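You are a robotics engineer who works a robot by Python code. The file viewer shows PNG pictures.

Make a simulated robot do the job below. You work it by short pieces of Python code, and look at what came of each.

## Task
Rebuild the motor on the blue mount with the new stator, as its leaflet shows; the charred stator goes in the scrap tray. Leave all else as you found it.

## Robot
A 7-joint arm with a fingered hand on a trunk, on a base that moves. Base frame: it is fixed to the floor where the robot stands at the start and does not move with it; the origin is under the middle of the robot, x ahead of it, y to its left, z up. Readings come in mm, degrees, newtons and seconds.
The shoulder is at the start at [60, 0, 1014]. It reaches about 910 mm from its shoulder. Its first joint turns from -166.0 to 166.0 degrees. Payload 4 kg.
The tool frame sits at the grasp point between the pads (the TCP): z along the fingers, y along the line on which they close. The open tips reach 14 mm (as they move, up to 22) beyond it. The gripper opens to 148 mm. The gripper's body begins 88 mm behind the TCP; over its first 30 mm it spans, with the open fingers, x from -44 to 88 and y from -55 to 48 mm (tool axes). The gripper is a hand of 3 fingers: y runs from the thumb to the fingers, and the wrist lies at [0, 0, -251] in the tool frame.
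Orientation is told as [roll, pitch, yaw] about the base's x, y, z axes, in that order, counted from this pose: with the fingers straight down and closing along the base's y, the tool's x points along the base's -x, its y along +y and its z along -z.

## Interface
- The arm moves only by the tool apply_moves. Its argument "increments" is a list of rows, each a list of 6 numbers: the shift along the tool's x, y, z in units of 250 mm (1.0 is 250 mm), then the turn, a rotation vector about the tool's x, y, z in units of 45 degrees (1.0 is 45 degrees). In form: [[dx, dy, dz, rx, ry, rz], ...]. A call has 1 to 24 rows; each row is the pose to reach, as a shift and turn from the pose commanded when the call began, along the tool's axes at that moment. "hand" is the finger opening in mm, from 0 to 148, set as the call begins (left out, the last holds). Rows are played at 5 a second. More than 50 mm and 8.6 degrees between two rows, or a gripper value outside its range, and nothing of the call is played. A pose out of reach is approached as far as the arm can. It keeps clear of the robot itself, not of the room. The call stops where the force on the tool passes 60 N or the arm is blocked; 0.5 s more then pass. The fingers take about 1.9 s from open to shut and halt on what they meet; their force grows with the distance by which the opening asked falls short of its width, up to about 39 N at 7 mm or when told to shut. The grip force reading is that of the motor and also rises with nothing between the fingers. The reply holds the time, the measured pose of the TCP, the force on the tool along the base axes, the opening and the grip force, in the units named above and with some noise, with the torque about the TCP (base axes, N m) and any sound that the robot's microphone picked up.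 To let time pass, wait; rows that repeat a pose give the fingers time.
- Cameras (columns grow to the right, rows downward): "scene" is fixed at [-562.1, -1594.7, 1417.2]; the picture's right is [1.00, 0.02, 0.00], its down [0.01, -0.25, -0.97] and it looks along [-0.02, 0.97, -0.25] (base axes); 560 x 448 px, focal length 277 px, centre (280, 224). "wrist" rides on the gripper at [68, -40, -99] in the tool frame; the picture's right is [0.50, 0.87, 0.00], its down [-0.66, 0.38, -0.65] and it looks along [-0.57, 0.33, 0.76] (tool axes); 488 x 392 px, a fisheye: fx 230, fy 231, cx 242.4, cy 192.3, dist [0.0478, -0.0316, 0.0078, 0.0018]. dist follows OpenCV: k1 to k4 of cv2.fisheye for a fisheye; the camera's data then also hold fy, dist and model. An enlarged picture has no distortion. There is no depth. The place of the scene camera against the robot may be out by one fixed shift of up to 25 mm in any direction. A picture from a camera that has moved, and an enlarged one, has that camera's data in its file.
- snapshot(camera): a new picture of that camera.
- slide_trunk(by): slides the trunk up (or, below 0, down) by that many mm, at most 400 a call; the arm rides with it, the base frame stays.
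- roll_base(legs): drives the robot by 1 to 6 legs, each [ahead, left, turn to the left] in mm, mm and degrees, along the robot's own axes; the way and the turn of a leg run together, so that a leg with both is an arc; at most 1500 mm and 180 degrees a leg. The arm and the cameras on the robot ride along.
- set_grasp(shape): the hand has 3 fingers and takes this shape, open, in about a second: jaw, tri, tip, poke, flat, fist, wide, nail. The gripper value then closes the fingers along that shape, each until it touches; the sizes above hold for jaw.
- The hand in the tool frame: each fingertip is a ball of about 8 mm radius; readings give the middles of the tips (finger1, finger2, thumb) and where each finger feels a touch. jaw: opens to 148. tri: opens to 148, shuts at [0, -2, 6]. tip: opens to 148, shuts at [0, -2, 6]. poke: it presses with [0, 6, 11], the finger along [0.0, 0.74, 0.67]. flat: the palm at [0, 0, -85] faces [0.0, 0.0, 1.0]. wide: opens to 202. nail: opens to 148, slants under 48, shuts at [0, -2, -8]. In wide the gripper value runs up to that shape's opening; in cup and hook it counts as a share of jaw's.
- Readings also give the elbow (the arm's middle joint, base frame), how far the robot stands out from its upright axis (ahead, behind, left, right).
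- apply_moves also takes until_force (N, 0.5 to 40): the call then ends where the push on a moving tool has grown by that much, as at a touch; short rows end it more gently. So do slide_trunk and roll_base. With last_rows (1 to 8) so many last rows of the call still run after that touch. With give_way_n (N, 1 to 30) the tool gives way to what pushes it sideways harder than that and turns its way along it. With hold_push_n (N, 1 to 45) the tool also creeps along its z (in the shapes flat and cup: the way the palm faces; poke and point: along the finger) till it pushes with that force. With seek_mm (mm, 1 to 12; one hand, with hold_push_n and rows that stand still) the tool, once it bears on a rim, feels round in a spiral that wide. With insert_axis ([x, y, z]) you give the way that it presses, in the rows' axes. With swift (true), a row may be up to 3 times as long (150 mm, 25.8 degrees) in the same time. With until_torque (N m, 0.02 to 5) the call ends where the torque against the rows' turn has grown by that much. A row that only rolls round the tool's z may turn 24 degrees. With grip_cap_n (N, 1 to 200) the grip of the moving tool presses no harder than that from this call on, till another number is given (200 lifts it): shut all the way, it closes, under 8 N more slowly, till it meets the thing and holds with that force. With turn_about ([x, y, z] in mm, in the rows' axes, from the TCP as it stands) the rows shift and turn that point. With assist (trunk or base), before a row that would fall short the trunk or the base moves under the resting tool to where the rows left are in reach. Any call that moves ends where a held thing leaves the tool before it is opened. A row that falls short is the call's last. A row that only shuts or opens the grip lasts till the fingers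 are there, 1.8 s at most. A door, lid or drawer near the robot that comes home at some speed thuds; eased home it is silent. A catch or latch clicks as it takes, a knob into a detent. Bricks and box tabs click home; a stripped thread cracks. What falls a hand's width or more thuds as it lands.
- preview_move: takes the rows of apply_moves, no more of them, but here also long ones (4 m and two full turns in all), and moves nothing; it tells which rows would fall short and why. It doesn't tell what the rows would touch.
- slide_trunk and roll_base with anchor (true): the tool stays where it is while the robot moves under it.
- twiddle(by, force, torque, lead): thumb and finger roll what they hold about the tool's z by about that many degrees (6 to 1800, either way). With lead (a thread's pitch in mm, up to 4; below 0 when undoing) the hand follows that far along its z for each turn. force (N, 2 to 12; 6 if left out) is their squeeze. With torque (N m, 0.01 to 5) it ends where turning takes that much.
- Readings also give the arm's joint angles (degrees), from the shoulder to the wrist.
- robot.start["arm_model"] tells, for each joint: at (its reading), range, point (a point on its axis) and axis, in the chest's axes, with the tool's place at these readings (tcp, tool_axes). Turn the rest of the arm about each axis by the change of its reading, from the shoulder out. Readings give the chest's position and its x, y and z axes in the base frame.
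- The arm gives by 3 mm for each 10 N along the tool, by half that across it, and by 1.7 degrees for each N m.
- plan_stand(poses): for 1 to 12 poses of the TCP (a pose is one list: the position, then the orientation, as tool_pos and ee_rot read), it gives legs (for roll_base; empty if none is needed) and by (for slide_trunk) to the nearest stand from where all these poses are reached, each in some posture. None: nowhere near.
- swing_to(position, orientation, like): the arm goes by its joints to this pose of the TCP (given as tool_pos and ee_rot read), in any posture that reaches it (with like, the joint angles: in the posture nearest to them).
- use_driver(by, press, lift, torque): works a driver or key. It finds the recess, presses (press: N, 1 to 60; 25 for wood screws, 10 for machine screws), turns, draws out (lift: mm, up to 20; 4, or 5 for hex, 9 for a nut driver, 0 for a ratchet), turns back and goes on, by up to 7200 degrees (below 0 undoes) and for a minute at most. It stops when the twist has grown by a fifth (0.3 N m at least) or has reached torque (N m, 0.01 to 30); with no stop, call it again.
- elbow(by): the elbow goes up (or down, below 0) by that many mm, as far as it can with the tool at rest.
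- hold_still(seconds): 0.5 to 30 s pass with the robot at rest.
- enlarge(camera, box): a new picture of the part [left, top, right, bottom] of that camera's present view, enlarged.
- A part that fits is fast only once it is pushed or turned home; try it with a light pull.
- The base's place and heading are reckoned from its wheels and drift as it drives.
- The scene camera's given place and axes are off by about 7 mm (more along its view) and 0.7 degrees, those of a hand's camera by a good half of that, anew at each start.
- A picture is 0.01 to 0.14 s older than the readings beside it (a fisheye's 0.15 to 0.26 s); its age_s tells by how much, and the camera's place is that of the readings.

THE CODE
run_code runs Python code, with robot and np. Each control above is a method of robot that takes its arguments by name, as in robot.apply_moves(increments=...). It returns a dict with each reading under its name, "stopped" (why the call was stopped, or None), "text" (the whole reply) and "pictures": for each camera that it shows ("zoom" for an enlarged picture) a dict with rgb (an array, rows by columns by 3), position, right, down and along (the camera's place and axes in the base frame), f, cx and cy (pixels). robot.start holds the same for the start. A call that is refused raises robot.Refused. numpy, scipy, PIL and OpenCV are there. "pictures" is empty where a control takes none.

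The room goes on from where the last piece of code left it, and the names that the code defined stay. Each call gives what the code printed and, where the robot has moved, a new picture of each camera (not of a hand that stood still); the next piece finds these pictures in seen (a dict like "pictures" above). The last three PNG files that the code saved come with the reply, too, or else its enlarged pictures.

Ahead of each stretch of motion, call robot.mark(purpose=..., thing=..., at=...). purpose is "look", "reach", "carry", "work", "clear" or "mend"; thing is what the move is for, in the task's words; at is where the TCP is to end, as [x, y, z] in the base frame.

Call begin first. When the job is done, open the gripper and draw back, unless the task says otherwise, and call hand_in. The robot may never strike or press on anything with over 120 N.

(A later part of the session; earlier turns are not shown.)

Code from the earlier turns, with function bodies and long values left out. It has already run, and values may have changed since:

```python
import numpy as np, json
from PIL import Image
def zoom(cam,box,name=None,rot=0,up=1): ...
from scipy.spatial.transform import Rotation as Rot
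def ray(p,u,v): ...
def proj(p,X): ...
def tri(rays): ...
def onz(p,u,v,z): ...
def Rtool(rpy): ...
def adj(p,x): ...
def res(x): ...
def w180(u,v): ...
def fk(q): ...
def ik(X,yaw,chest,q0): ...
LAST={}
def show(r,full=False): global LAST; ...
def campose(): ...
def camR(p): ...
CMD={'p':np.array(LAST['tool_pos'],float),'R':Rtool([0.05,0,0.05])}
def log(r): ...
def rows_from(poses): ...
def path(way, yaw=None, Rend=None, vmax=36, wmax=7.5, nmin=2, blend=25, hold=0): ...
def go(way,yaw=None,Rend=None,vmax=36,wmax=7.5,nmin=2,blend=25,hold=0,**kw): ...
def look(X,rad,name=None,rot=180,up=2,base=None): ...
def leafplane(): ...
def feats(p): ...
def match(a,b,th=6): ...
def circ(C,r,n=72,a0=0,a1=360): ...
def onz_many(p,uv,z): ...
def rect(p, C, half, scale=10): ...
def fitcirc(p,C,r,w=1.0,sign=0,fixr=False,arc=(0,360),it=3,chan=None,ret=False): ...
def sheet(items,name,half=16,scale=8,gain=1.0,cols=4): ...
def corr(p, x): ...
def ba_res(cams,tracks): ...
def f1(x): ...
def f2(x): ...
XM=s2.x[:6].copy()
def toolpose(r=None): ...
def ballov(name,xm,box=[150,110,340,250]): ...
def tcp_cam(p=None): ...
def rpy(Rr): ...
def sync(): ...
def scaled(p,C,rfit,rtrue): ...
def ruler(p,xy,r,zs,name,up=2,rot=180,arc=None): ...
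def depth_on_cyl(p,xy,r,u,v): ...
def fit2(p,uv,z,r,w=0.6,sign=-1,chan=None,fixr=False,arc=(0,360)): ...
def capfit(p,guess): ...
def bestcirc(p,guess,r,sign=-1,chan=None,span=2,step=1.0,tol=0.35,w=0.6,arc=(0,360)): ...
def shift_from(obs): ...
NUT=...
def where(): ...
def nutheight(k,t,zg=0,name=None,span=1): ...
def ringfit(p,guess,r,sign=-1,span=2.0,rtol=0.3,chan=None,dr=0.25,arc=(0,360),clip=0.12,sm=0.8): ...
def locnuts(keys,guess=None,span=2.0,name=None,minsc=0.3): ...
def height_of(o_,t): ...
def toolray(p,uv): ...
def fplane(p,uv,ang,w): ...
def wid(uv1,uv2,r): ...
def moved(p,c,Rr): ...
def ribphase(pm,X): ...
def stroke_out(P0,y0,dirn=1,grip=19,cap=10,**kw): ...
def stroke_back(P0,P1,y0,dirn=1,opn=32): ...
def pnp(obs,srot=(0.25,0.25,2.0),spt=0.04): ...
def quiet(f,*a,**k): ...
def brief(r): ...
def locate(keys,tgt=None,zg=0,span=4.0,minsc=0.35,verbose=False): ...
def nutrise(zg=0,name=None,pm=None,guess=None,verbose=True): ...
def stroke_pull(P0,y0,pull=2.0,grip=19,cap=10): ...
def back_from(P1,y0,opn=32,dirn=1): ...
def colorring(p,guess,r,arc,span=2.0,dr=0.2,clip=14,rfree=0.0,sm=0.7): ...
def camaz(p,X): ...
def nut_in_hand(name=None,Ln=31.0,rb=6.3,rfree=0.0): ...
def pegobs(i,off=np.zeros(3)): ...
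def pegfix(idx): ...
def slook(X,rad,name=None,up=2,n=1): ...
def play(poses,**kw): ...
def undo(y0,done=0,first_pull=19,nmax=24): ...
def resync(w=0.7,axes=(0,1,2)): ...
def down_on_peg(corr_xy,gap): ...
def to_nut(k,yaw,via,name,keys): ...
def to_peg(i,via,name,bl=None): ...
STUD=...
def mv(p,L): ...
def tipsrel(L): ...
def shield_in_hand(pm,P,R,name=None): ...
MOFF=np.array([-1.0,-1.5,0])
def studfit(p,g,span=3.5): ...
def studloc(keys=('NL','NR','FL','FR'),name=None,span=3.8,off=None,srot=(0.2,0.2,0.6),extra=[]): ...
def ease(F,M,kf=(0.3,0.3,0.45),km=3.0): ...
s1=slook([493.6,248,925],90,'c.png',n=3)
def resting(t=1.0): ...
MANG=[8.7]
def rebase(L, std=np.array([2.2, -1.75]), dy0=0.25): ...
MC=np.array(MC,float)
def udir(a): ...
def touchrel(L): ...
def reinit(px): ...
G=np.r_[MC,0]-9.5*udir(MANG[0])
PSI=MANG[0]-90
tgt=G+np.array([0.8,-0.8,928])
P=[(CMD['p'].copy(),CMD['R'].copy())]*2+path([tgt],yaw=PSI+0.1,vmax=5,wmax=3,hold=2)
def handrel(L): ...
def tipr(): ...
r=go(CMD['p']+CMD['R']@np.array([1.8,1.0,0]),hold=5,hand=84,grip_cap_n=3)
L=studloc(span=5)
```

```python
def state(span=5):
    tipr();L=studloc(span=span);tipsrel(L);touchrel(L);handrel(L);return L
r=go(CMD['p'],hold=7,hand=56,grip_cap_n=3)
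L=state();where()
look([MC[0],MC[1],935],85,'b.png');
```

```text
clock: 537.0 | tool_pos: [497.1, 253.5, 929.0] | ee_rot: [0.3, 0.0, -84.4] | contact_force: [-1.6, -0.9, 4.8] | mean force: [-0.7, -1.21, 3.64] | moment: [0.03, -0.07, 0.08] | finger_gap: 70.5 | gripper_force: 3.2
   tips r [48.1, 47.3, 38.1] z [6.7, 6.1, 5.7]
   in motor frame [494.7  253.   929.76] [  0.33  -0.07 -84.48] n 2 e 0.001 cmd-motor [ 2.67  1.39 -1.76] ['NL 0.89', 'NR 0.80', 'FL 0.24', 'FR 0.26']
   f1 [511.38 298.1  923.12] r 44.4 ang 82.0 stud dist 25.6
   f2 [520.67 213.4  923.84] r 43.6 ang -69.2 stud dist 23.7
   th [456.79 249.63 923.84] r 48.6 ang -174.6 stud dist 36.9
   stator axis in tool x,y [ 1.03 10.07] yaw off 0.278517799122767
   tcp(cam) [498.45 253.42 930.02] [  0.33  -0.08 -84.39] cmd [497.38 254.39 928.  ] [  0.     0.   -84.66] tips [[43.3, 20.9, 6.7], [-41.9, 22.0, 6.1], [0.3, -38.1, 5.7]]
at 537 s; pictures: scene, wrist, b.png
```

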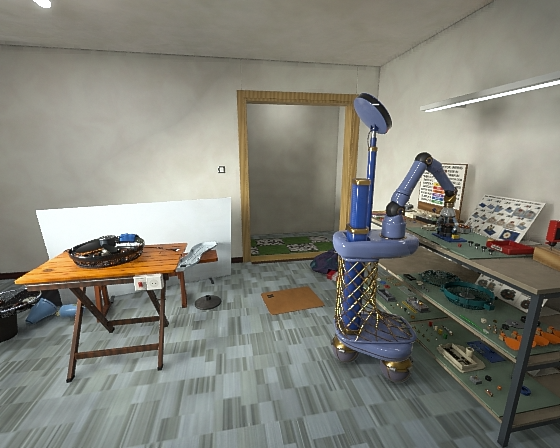

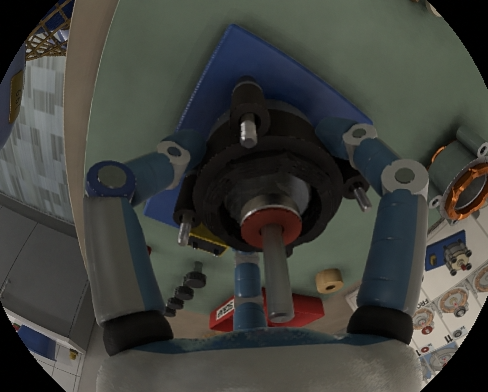

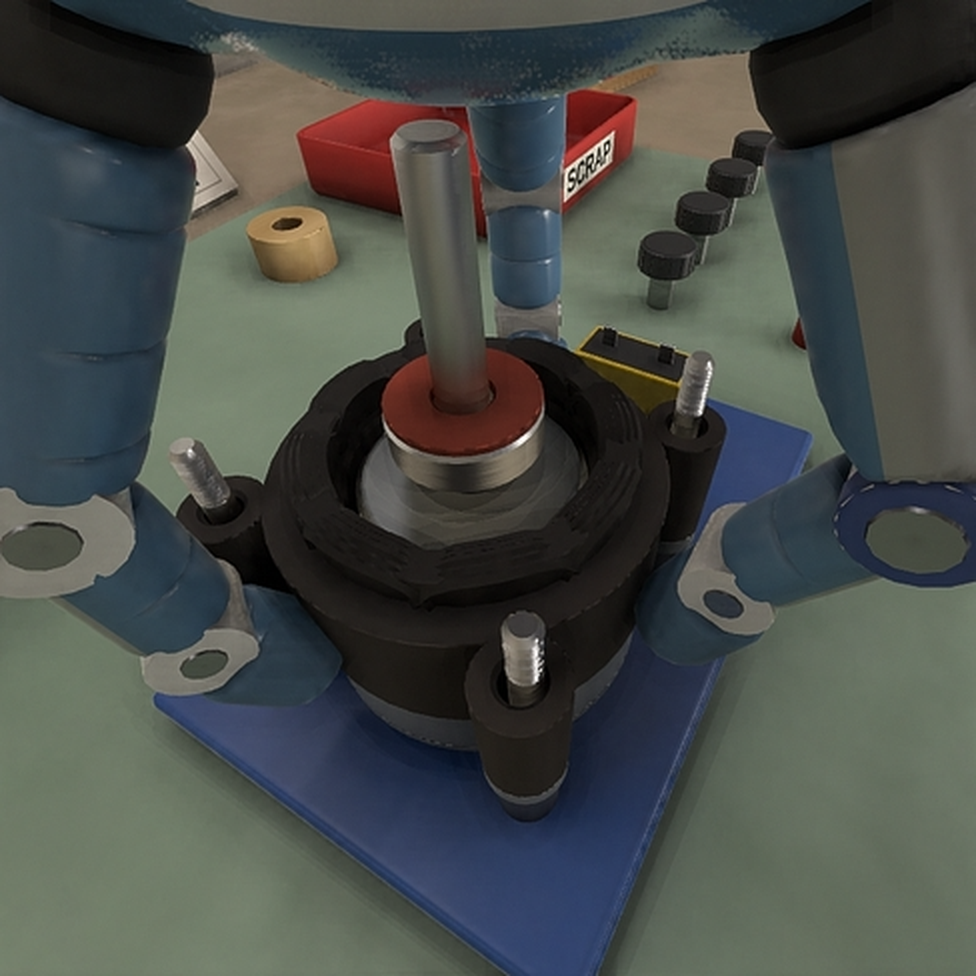

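```python
robot.mark(purpose='carry',thing='charred stator',at=[725,-5,915])
s0=slook([505,254,925],90,None,n=3)
r=go(CMD['p']+[0,-0.3,2],hold=3,hand=50,grip_cap_n=10)
L=state();where()
r=go(CMD['p']+[0,0,5],vmax=3,hold=3)
L=state();where()
s1=slook([505,254,925],90,None,n=3)
Image.fromarray(np.hstack([s0['rgb'],s1['rgb']])).resize((1680,672),Image.LANCZOS).save('c.png')
look([MC[0],MC[1],935],85,'b.png');
```

```text
clock: 538.3 | tool_pos: [497.3, 251.0, 933.4] | ee_rot: [0.1, -0.1, -83.9] | contact_force: [-0.1, -6.5, 10.7] | mean force: [-0.7, -7.06, 11.9] | moment: [-0.08, 0.18, 0.35] | finger_gap: 65.6 | gripper_force: 10.0
   tips r [52.0, 41.3, 31.8] z [6.9, 5.4, 4.1]
Traceback (most recent call last):
  File "code114", line 4, in <module>
    L=state();where()
  File "code113", line 2, in state
    tipr();L=studloc(span=span);tipsrel(L);touchrel(L);handrel(L);return L
             ~~~~~~~^^^^^^^^^^^
  File "code76", line 21, in studloc
    c,Rr,e=pnp(obs,srot=srot,spt=0.08);p0=obs[0][0]
           ~~~^^^^^^^^^^^^^^^^^^^^^^^^
  File "code43", line 3, in pnp
    p0=obs[0][0];o=p0['position'];D=[(C-o)/np.linalg.norm(C-o) for _,C,_ in obs]
       ~~~^^^
IndexError: list index out of range
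at 541 s; pictures: scene, wrist, 1776_zoom.png, 1778_zoom.png, 1780_zoom.png
```

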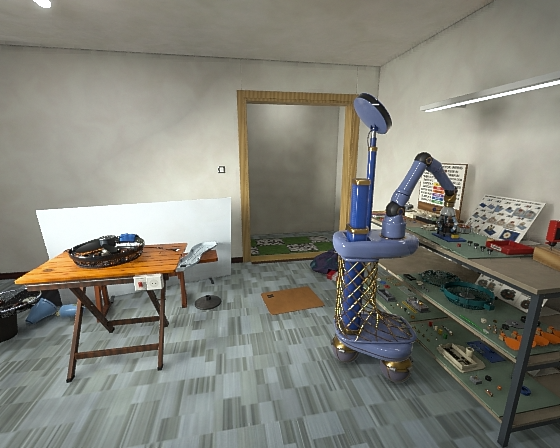

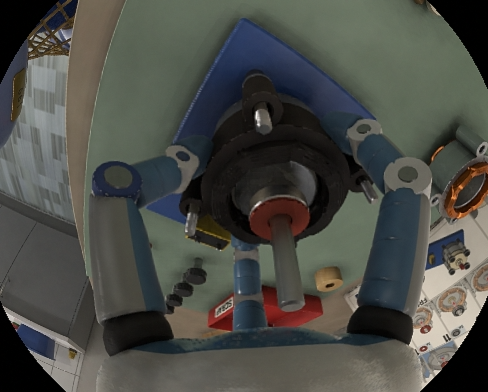

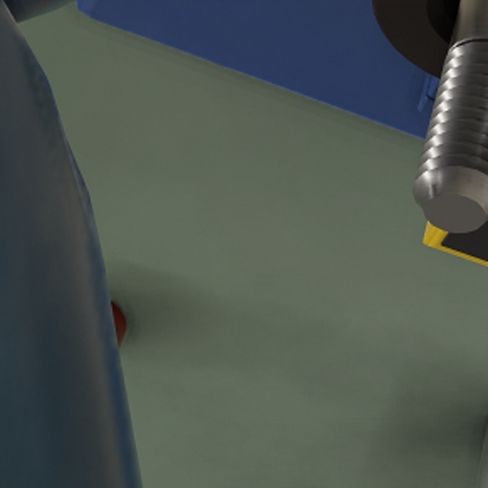

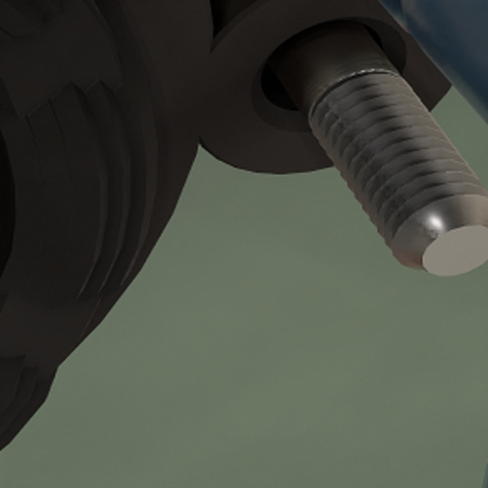

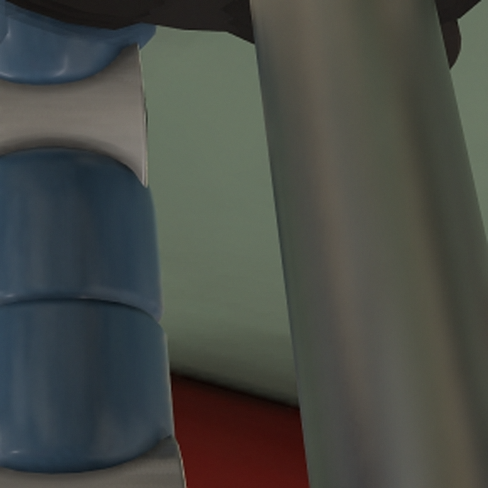

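```python
print(LAST['text'])
def findm(spans=(9,)):
    # find the studs after the mount has shifted
    best=None
    for ox,oy in ((0,0),(0,7),(0,-7),(7,0),(-7,0)):
        try: L=studloc(span=6,off=MOFF+np.array([ox,oy,0]),srot=(0.2,0.2,5))
        except IndexError: continue
        if L['n']>=3 and L['e']<0.08: return L
        if L['n']>=2 and L['e']<0.08 and best is None: best=L
    return best
L=findm();rebase(L);L=state()
look([MC[0],MC[1],935],85,'b.png');slook([505,258,940],80,'c.png',n=2);
```

```text
clock: 538.3
tool_pos: [497.3, 251.0, 933.4]
ee_rot: [0.1, -0.1, -83.9]
contact_force: [-0.1, -6.5, 10.7]
mean force: [-0.7, -7.06, 11.9]
moment: [-0.08, 0.18, 0.35]
finger_gap: 65.6
gripper_force: 10.0
shape: jaw
fingertips: [[46.8, 22.7, 6.9], [-37.1, 18.1, 5.4], [-0.1, -31.8, 4.1]]
joint angles: [-15.1, 22.4, 3.9, 111.3, -2.2, 46.3, 14.3]
elbow: [253.1, 164.4, 1378.0]
joints allow a turn about the tool's z of: [210.0, -240.0]
trunk travel left (down, up): [-518.0, 72.0]
robot x, y, heading: [36.0, 116.8, 0.4]
stands out: [513.0, 328.0, 335.0, 301.0]
chest position: [37.8, 119.4, 1082.6]
chest axes: [[1.0, 0.0028, 0.0007], [-0.0028, 1.0, 0.0006], [-0.0007, -0.0006, 1.0]]
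   in motor frame [506.96 208.32 902.16] [  0.16  -0.04 -84.24] n 1 e 0.0 cmd-motor [-9.58 45.77 27.84] ['NL 0.09', 'NR 0.70', 'FL 0.38', 'FR 0.24']
   in motor frame [499.03 255.7  940.03] [  0.19  -0.03 -84.29] n 1 e 0.0 cmd-motor [ -1.66  -1.61 -10.03] ['NL -0.24', 'NR 0.27', 'FL 0.41', 'FR 0.24']
Traceback (most recent call last):
  File "code115", line 11, in <module>
    L=findm();rebase(L);L=state()
              ~~~~~~^^^
  File "code106", line 5, in rebase
    th=rpy(R)[2]-rpy(L['R'])[2]-dy0
                     ~^^^^^
TypeError: 'NoneType' object is not subscriptable
at 563 s; pictures: 1822_zoom.png, 1824_zoom.png, 1826_zoom.png
```

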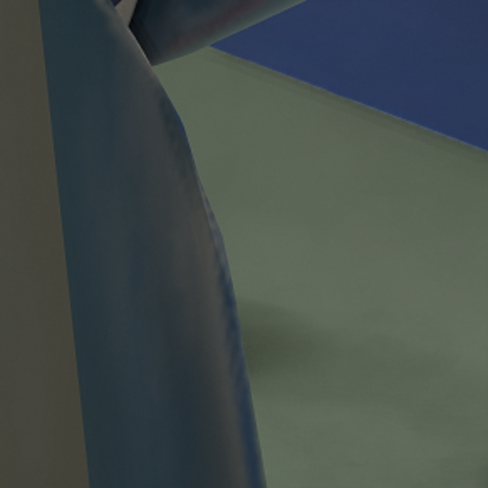

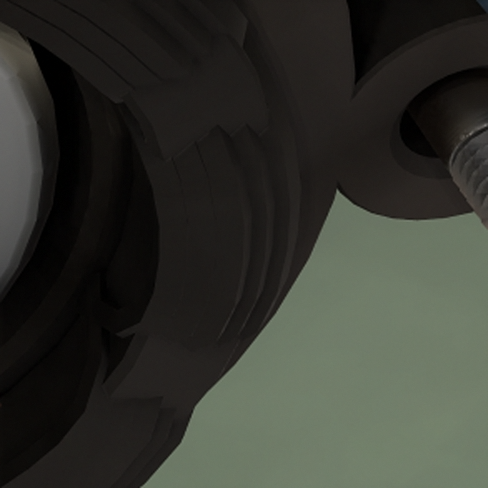

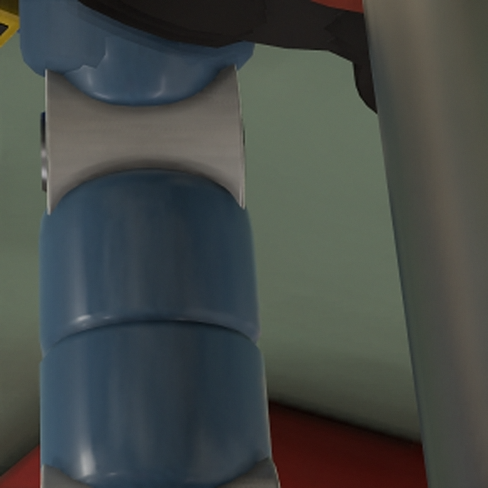

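```python
p=campose();Image.fromarray(p['rgb']).resize((976,784),Image.LANCZOS).save('a.png');PW=p
print(tcp_cam(p)[0],rpy(tcp_cam(p)[1]))
slook([505,258,940],100,'c.png',n=1);
```

```text
[498.92 255.15 933.17] [  0.19  -0.03 -84.29]
at 567 s; pictures: a.png, c.png
```

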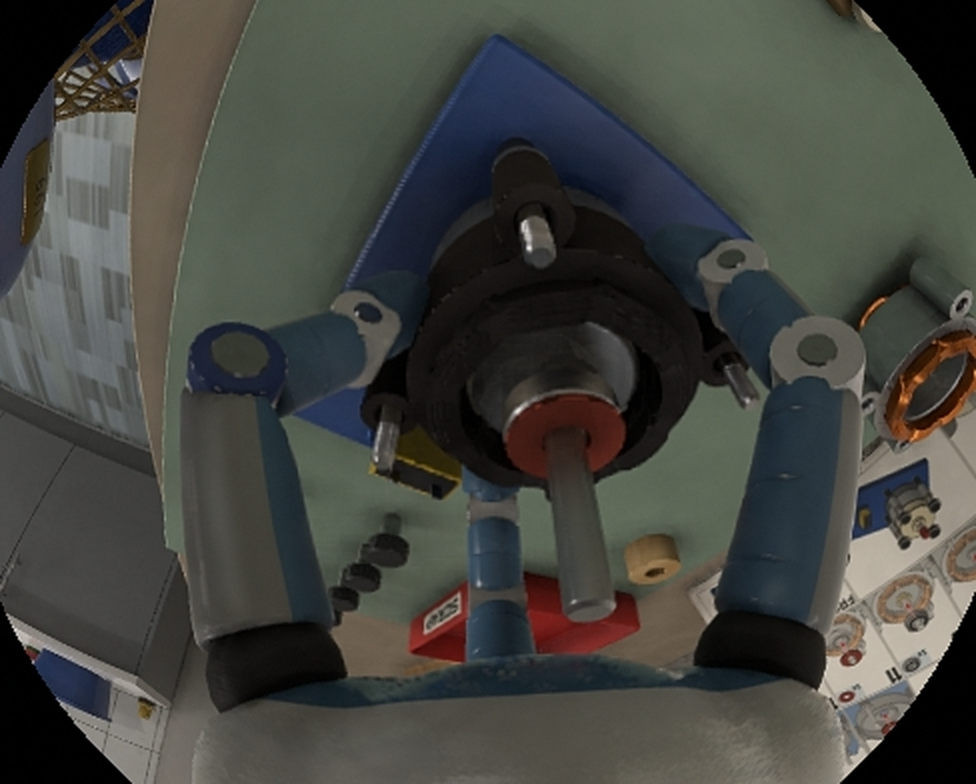

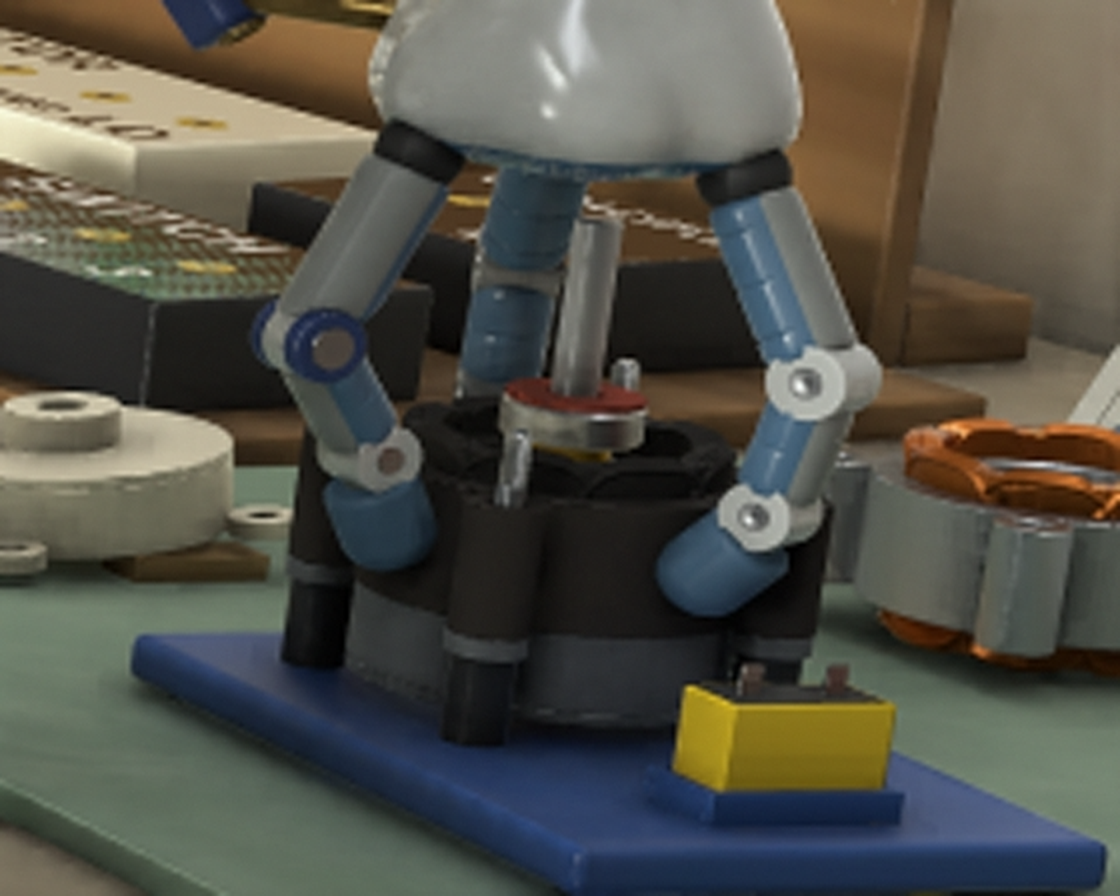

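```python
def pnp_px(p,px):
    q=corr(p,XM);obs=[]
    for k,(u,v) in px.items():
        obs.append((q,onz(q,u,v,956.3),STUD[k]))
    P,R=tcp_cam(p);c,Rr,e=pnp(obs,srot=(0.2,0.2,20),spt=0.2)
    return dict(P=c+Rr@(P-q['position']),R=Rr@R,c=c,Rr=Rr,e=e,n=len(obs)),P,R
def rebase2(L,P,R,std=np.array([2.2,-0.5]),dy0=0.25):
    th=rpy(R)[2]-rpy(L['R'])[2]-dy0
    Rz=Rot.from_euler('z',th,degrees=True).as_matrix()
    Pw=np.r_[P[:2]-std,0];Pm=np.r_[L['P'][:2],0]
    f=lambda X:Rz@(np.array(X,float)-Pm)+Pw
    MC[:]=f([*MC,0])[:2]
    for D in (STUD,NUT):
        for k in D: D[k]=f(D[k])
    MANG[0]+=th;print('rebased',th,MC,MANG)
L,P,R=pnp_px(PW,{'NL':(270.7,128),'NR':(192,233.5),'FL':(374.5,201)});print(L['P'],rpy(L['R']),L['e']);rebase2(L,P,R)
r=robot.hold_still(seconds=0.5);show(r,True);log(r)
L=state(span=4)
```

```text
[491.86 246.84 934.18] [  0.41   0.3  -82.26] 0.213
rebased -2.28708242635976 [510.34 262.44] [np.float64(2.950869682238009)]
clock: 571.5
tool_pos: [497.9, 254.9, 932.8]
ee_rot: [0.2, 0.0, -84.2]
contact_force: [1.2, 2.3, 11.6]
mean force: [1.11, 1.96, 10.31]
moment: [-0.04, 0.0, 0.12]
finger_gap: 65.8
gripper_force: 9.9
shape: jaw
fingertips: [[49.1, 22.6, 5.7], [-37.1, 18.1, 5.4], [-0.3, -30.1, 4.3]]
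joint angles: [-15.3, 22.4, 3.9, 111.3, -2.1, 46.2, 14.9]
elbow: [253.1, 164.4, 1378.0]
trunk travel left (down, up): [-518.0, 72.0]
robot x, y, heading: [36.0, 116.8, 0.4]
stands out: [513.0, 328.0, 337.0, 301.0]
chest position: [39.6, 117.2, 1082.9]
chest axes: [[1.0, 0.0027, 0.0004], [-0.0027, 1.0, -0.0001], [-0.0004, 0.0001, 1.0]]
   tips r [54.1, 41.3, 30.1] z [5.7, 5.4, 4.3]
   in motor frame [497.19 255.18 933.04] [  0.2   -0.03 -84.29] n 2 e 0.0 cmd-motor [ 0.19 -1.09 -3.04] ['NL 0.87', 'NR 0.30', 'FL 0.95', 'FR 0.08']
   f1 [514.81 306.29 927.39] r 44.1 ang 84.2 stud dist 28.9
   f2 [518.91 220.07 927.72] r 43.2 ang -78.6 stud dist 29.0
   th [467.28 251.89 928.64] r 44.3 ang -166.2 stud dist 27.4
   stator axis in tool x,y [ 6.78 13.31] yaw off 2.760007643945002
at 574 s; pictures: scene, wrist, 1836_zoom.png, 1838_zoom.png, 1840_zoom.png
```

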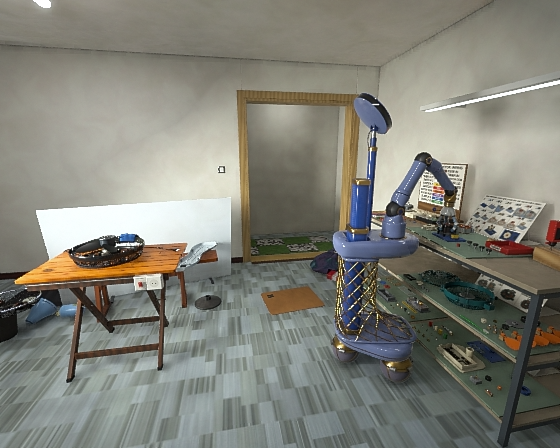

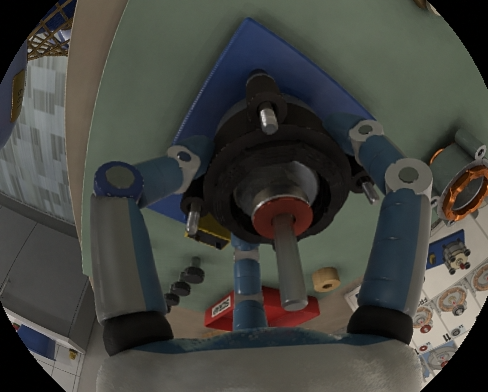

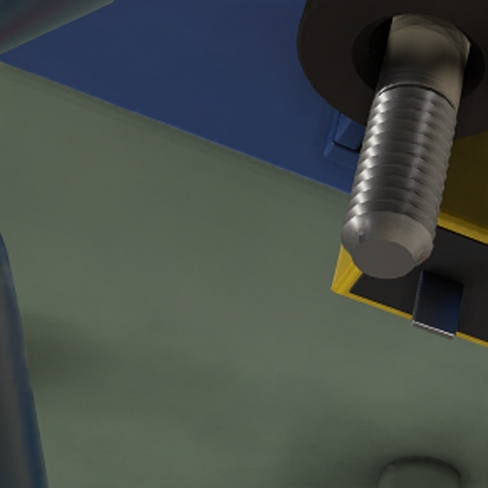

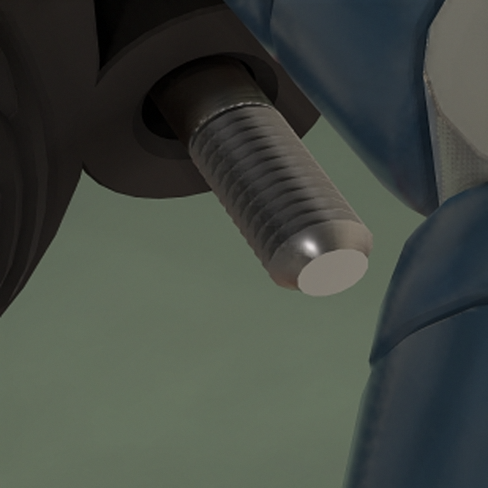

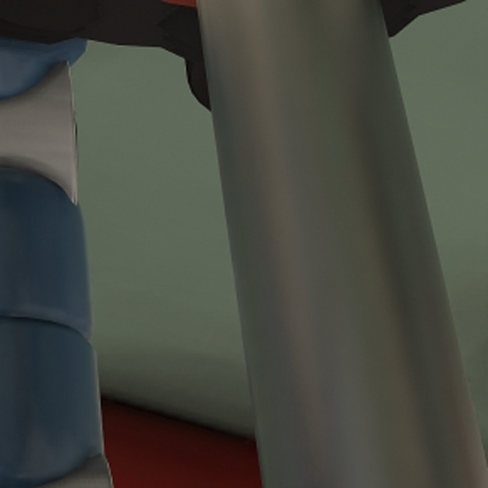

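```python
robot.mark(purpose='look',thing='charred stator',at=[530,263,928])
G=np.r_[MC,0]+20*udir(MANG[0]);PSI=MANG[0]-90
tgt=G+np.array([0.5,-0.3,928])
P=[(CMD['p'].copy(),CMD['R'].copy())]*2+path([tgt],yaw=PSI+0.1,vmax=7,wmax=3,hold=2)
r=play(P,hand=124,grip_cap_n=200)
L=state();where()
```

```text
clock: 578.5 | tool_pos: [531.1, 262.6, 927.8] | ee_rot: [-0.3, 0.1, -86.7] | contact_force: [-0.2, -0.2, -0.6] | mean force: [-0.1, 0.12, 0.11] | moment: [0.01, 0.0, 0.02] | finger_gap: 124.2 | gripper_force: 0.1
   tips r [70.3, 69.5, 69.9] z [6.1, 6.4, 6.1]
   in motor frame [530.02 263.28 928.13] [ -0.29  -0.21 -86.61] n 4 e 0.015 cmd-motor [ 0.79 -0.11 -0.13] ['NL 0.61', 'NR 0.54', 'FL 0.66', 'FR 0.74']
   f1 [561.74 325.94 921.62] r 81.7 ang 51.0 stud dist 33.8
   f2 [568.67 205.54 921.78] r 81.5 ang -44.3 stud dist 33.5
   th [460.22 259.02 922.38] r 50.2 ang -176.1 stud dist 36.9
   stator axis in tool x,y [  1.19 -20.2 ] yaw off 0.44050786425657407
   tcp(cam) [532.01 263.7  927.51] [ -0.14  -0.01 -86.65] cmd [530.81 263.17 928.  ] [  0.     0.   -86.95] tips [[60.7, 35.4, 6.1], [-59.9, 35.2, 6.4], [-0.1, -69.9, 6.1]]
at 579 s; pictures: scene, wrist, 1849_zoom.png, 1851_zoom.png, 1853_zoom.png
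```

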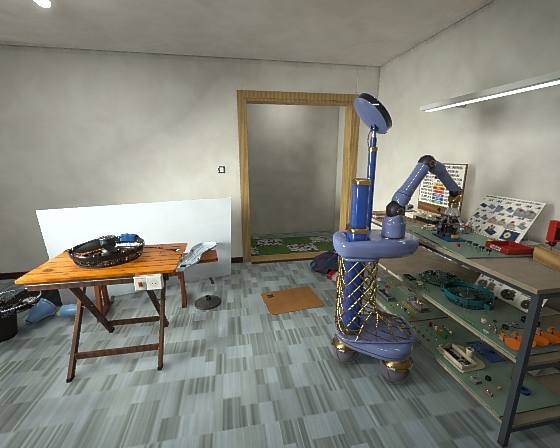

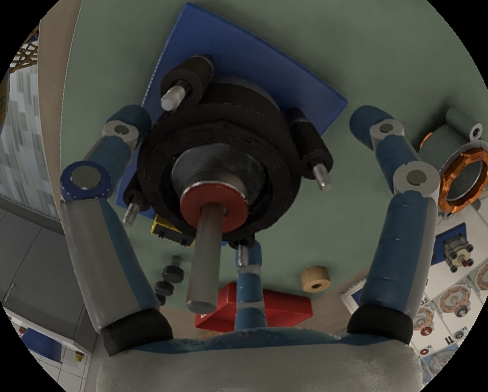

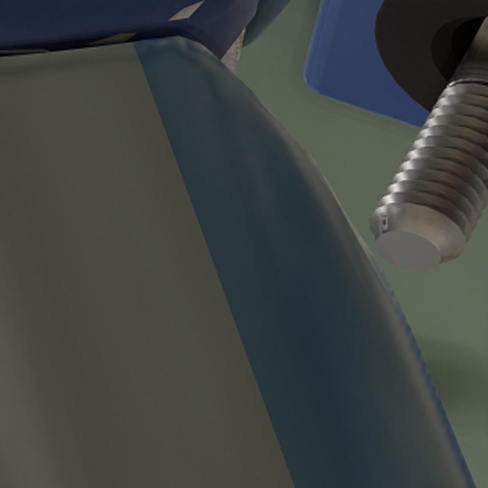

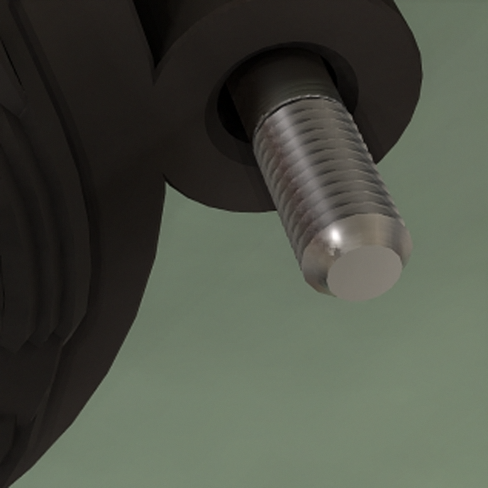

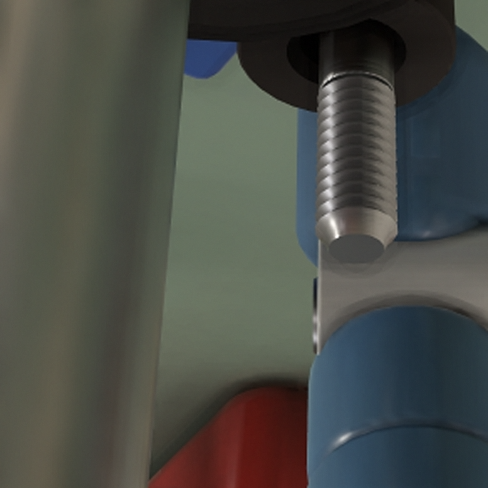

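```python
def probe(d,hold=3):
    r=go(CMD['p']+np.array(d,float),vmax=2.5,hold=hold)
    L=studloc(span=4);X=L['P']+L['R']@np.array(r['fingertips'][2])
    print('   thumb r %.1f z %.1f'%(np.linalg.norm(X[:2]-MC),X[2]),r['fingertips'][2],'F',r['mean force'],r.get('touch'))
    return r
U=udir(MANG[0])
for k in range(4):
    r=probe(U*(3.4 if k==0 else 1.5))
    if abs(r['mean force'][0])>2.5: break
zoom('wrist',[100,85,180,165],'b.png',rot=180,up=2);
```

```text
clock: 579.6 | tool_pos: [533.7, 261.5, 925.7] | ee_rot: [0.0, -0.1, -86.3] | contact_force: [-1.3, -1.8, -1.2] | mean force: [-1.26, -2.45, -0.43] | moment: [-0.02, -0.07, 0.16] | finger_gap: 124.2 | gripper_force: 0.1
   in motor frame [533.4  262.15 927.29] [  0.03  -0.18 -86.25] n 2 e 0.001 cmd-motor [0.81 1.2  0.71] ['NL 0.75', 'NR 0.21', 'FL 0.61', 'FR 0.25']
   thumb r 47.8 z 921.5 [0.3, -70.8, 5.8] F [-1.26, -2.45, -0.43] None
clock: 580.7 | tool_pos: [536.3, 261.0, 925.4] | ee_rot: [0.1, -0.2, -86.3] | contact_force: [-1.8, -3.2, -2.0] | mean force: [-2.5, -4.28, -1.31] | moment: [-0.02, -0.2, 0.23] | finger_gap: 124.5 | gripper_force: 0.0
   in motor frame [534.35 261.94 927.1 ] [  0.17  -0.25 -86.  ] n 3 e 0.006 cmd-motor [1.36 1.49 0.9 ] ['NL 0.74', 'NR 0.20', 'FL 0.61', 'FR 0.73']
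   thumb r 46.9 z 921.1 [0.3, -70.8, 5.8] F [-2.5, -4.28, -1.31] None
clock: 582.0 | tool_pos: [536.6, 261.6, 927.2] | ee_rot: [0.0, -0.2, -86.3] | contact_force: [-2.5, -3.7, -1.9] | mean force: [-2.34, -4.73, -0.98] | moment: [0.0, -0.15, 0.2] | finger_gap: 124.5 | gripper_force: 0.1
   in motor frame [535.02 261.18 927.2 ] [  0.07  -0.3  -85.78] n 3 e 0.009 cmd-motor [2.19 2.32 0.8 ] ['NL 0.74', 'NR -0.18', 'FL 0.64', 'FR 0.75']
   thumb r 46.4 z 921.3 [0.3, -70.8, 5.8] F [-2.34, -4.73, -0.98] None
clock: 583.3 | tool_pos: [537.8, 261.8, 926.2] | ee_rot: [0.2, -0.3, -86.3] | contact_force: [-3.2, -5.4, -3.2] | mean force: [-3.44, -5.22, -2.19] | moment: [-0.22, -0.31, 0.33] | finger_gap: 124.6 | gripper_force: 0.1
   in motor frame [535.72 261.23 926.98] [  0.19  -0.39 -85.5 ] n 3 e 0.007 cmd-motor [2.98 2.35 1.02] ['NL 0.76', 'NR -0.30', 'FL 0.61', 'FR 0.81']
   thumb r 47.8 z 920.7 [0.8, -73.0, 6.0] F [-3.44, -5.22, -2.19] None
at 583 s; pictures: scene, wrist, b.png
```

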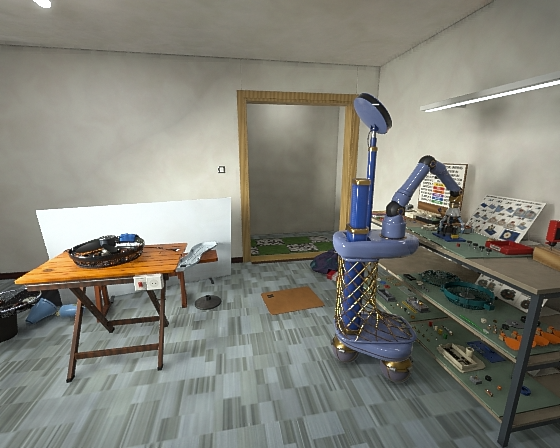

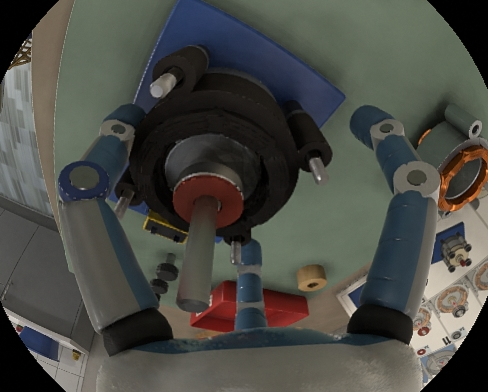

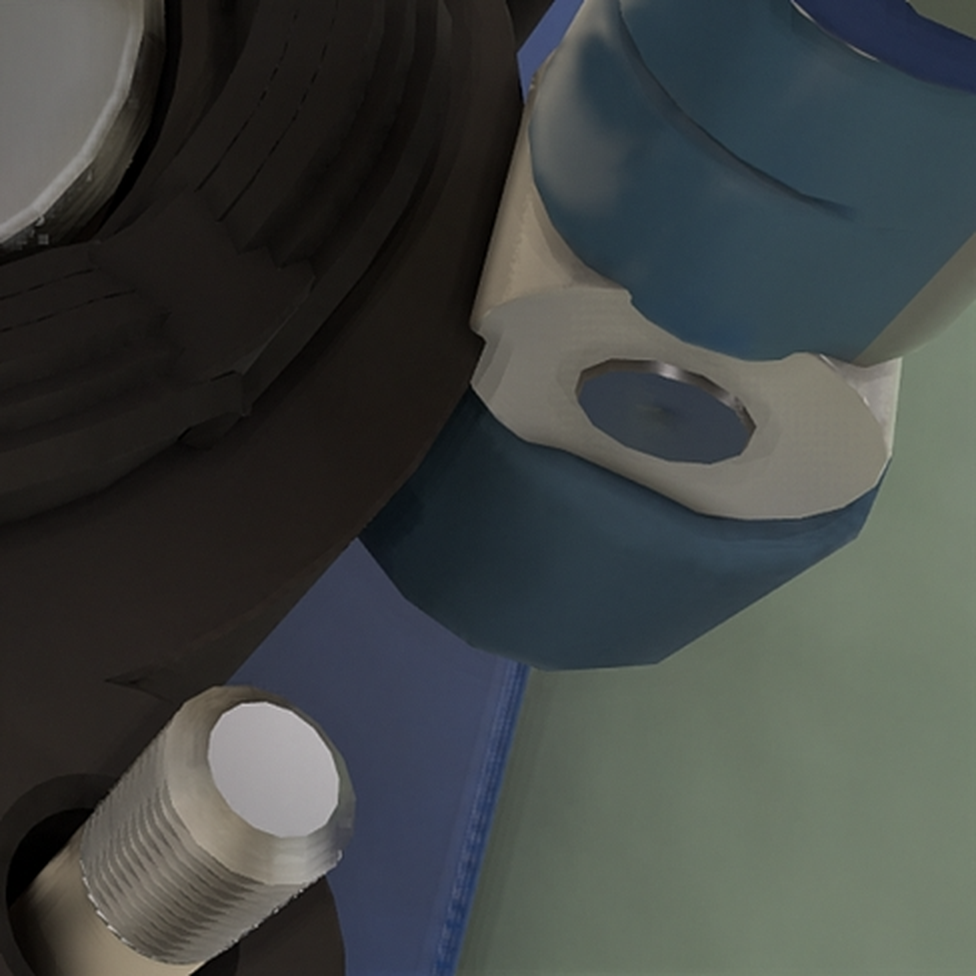

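```python
def probe(d,hold=3):
    r=go(CMD['p']+np.array(d,float),vmax=2.5,hold=hold)
    L=studloc(span=5);X=L['P']+L['R']@np.array(r['fingertips'][2]);e=X[:2]-MC
    print('   thumb r %.1f ang %.1f z %.1f'%(np.linalg.norm(e),(np.degrees(np.arctan2(e[1],e[0]))-MANG[0])%360,X[2]),r['fingertips'][2],'F',r['mean force'],r.get('touch'))
    return r
r=probe([0,-3,0])
r=probe([0,0,4])
zoom('wrist',[100,85,180,165],'b.png',rot=180,up=2);
```

```text
clock: 584.4 | tool_pos: [538.5, 258.6, 929.0] | ee_rot: [-0.2, 0.0, -86.6] | contact_force: [-1.8, -2.6, 2.9] | mean force: [-2.11, -2.13, 1.48] | moment: [0.01, 0.13, 0.12] | finger_gap: 124.1 | gripper_force: 0.1
   in motor frame [537.14 258.49 928.33] [ -0.29  -0.11 -85.86] n 4 e 0.027 cmd-motor [ 1.56  2.09 -0.33] ['NL 0.76', 'NR 0.44', 'FL 0.64', 'FR 0.86']
   thumb r 46.9 ang 187.4 z 922.7 [0.8, -73.0, 6.0] F [-2.11, -2.13, 1.48] None
clock: 585.5 | tool_pos: [538.7, 258.1, 931.2] | ee_rot: [0.0, 0.0, -86.7] | contact_force: [-1.3, -2.1, -0.8] | mean force: [-1.58, -1.03, -0.57] | moment: [0.01, -0.08, 0.1] | finger_gap: 124.0 | gripper_force: 0.1
   in motor frame [536.55 258.09 931.57] [ -0.09  -0.17 -85.89] n 4 e 0.011 cmd-motor [2.16 2.48 0.43] ['NL 0.72', 'NR 0.78', 'FL 0.67', 'FR 0.54']
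   thumb r 47.5 ang 187.7 z 925.7 [0.8, -73.0, 6.0] F [-1.58, -1.03, -0.57] None
at 586 s; pictures: scene, wrist, b.png
```

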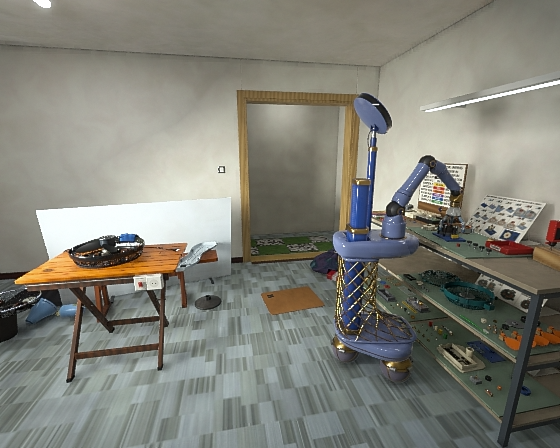

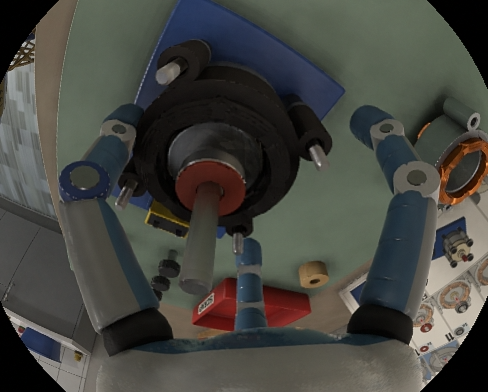

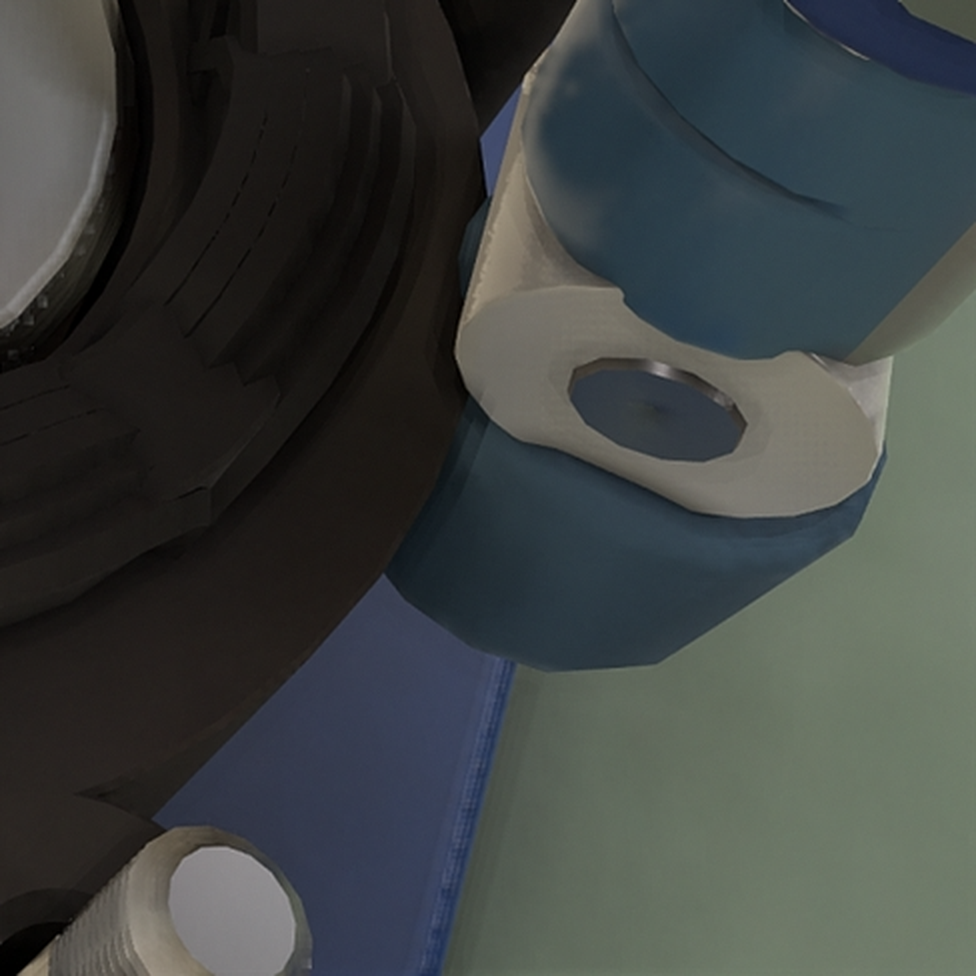

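```python
robot.mark(purpose='reach',thing='charred stator',at=[507,256,920])
L=studloc(span=5);P_,R_=tcp_cam();rebase2(L,P_,R_,std=np.array([1.9,0.3]),dy0=0.0)
def gripose(C,ang,off=(-3.5,-6.0),dth=3.65):
    return np.r_[C[:2],0]+off[0]*udir(ang)+off[1]*udir(ang+90),ang+dth-90
G,PSI=gripose(MC,MANG[0]);print(G,PSI)
tgt=G+np.array([0.3,0.5,920])
r=go([G+np.array([4,1.5,930]),tgt],yaw=PSI-0.2,vmax=5,blend=10,hold=1,hand=114,until_force=5)
L=state();where();print('want',G,PSI)
slook([510,260,955],90,'c.png',n=2);
```

```text
in motor frame [536.54 258.09 931.54] [ -0.12  -0.16 -85.9 ] n 3 e 0.013 cmd-motor [2.17 2.49 0.46] ['NL 0.72', 'NR 0.78', 'FL 0.66', 'FR 0.31']
rebased -0.7559651444374538 [511.58 264.2 ] [np.float64(2.1949045378005554)]
[508.31 258.07   0.  ] -84.15509546219944
clock: 586.9 | tool_pos: [530.2, 258.6, 930.5] | ee_rot: [-0.1, 0.1, -86.1] | contact_force: [0.4, -1.0, 0.2] | moment: [-0.02, 0.01, 0.02] | finger_gap: 109.8 | gripper_force: 0.1 | stopped in row 5: the force on the tool changed by as much as was asked; the commanded pose now lies on the row's line, as far along as the tool got
   tips r [67.4, 66.3, 65.0] z [4.8, 6.4, 4.5]
   in motor frame [530.2  259.05 931.1 ] [ -0.13  -0.11 -86.01] n 3 e 0.021 cmd-motor [0.2  1.21 0.27] ['NL 0.72', 'NR 0.59', 'FL 0.82', 'FR 0.33']
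   f1 [560.58 319.2  926.11] r 73.7 ang 48.3 stud dist 25.6
   f2 [567.21 203.98 924.74] r 82.0 ang -47.3 stud dist 34.2
   th [465.31 255.02 926.74] r 47.2 ang -168.8 stud dist 29.4
   stator axis in tool x,y [  7.3  -18.72] yaw off 1.7963929112077892
   tcp(cam) [531.14 259.05 931.89] [  0.04   0.12 -86.1 ] cmd [530.4  260.26 931.37] [  0.     0.   -86.33] tips [[57.9, 34.5, 4.8], [-57.5, 33.1, 6.4], [0.5, -65.0, 4.5]]
want [508.31 258.07   0.  ] -84.15509546219944
at 587 s; pictures: scene, wrist, c.png
```

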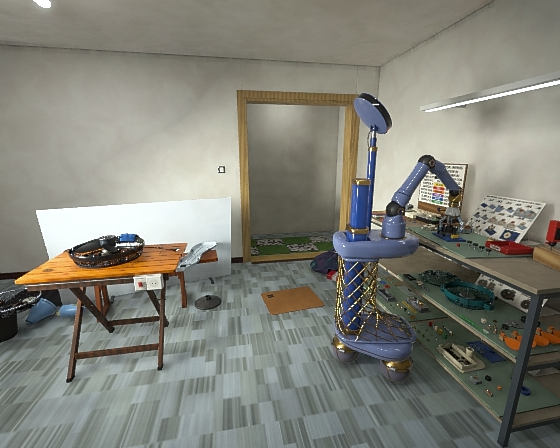

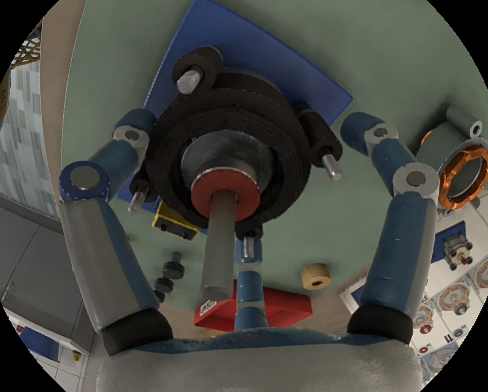

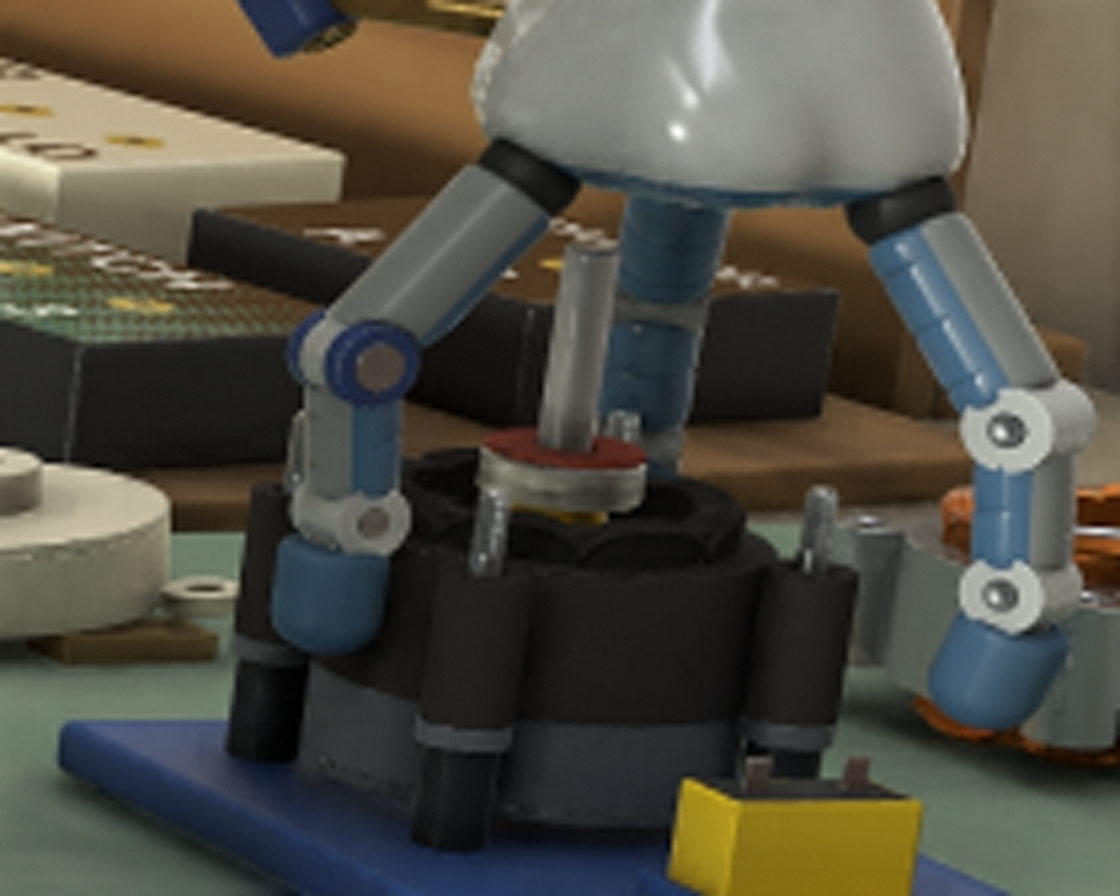

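```python
r=go([G+np.array([5,1.5,929]),tgt],yaw=PSI-0.2,vmax=5,blend=10,hold=1,until_force=6)
L=state();where();print('want',G,PSI)
slook([510,260,955],90,'c.png',n=2);
```

```text
clock: 588.9 | tool_pos: [508.2, 256.9, 919.3] | ee_rot: [0.1, 0.1, -83.8] | contact_force: [-0.2, 0.3, -0.2] | moment: [-0.03, 0.0, 0.03] | finger_gap: 115.5 | gripper_force: 0.0
   tips r [64.9, 66.3, 66.4] z [5.4, 6.4, 4.9]
   in motor frame [507.97 258.11 920.24] [  0.01  -0.15 -83.81] n 3 e 0.022 cmd-motor [ 0.65  0.46 -0.24] ['NL 0.74', 'NR 0.82', 'FL 0.94', 'FR 0.12']
   f1 [534.64 317.31 914.7 ] r 57.9 ang 66.5 stud dist 20.3
   f2 [547.07 204.5  914.  ] r 69.5 ang -59.3 stud dist 27.0
   th [441.99 250.64 915.33] r 70.9 ang -169.0 stud dist 42.8
   stator axis in tool x,y [6.53 3.75] yaw off 3.9941793990050485
   tcp(cam) [509.92 257.77 919.71] [  0.14   0.07 -83.74] cmd [508.61 258.57 920.  ] [  0.     0.   -84.36] tips [[56.0, 32.9, 5.4], [-57.5, 33.1, 6.4], [-0.3, -66.4, 4.9]]
want [508.31 258.07   0.  ] -84.15509546219944
at 589 s; pictures: scene, wrist, c.png
```

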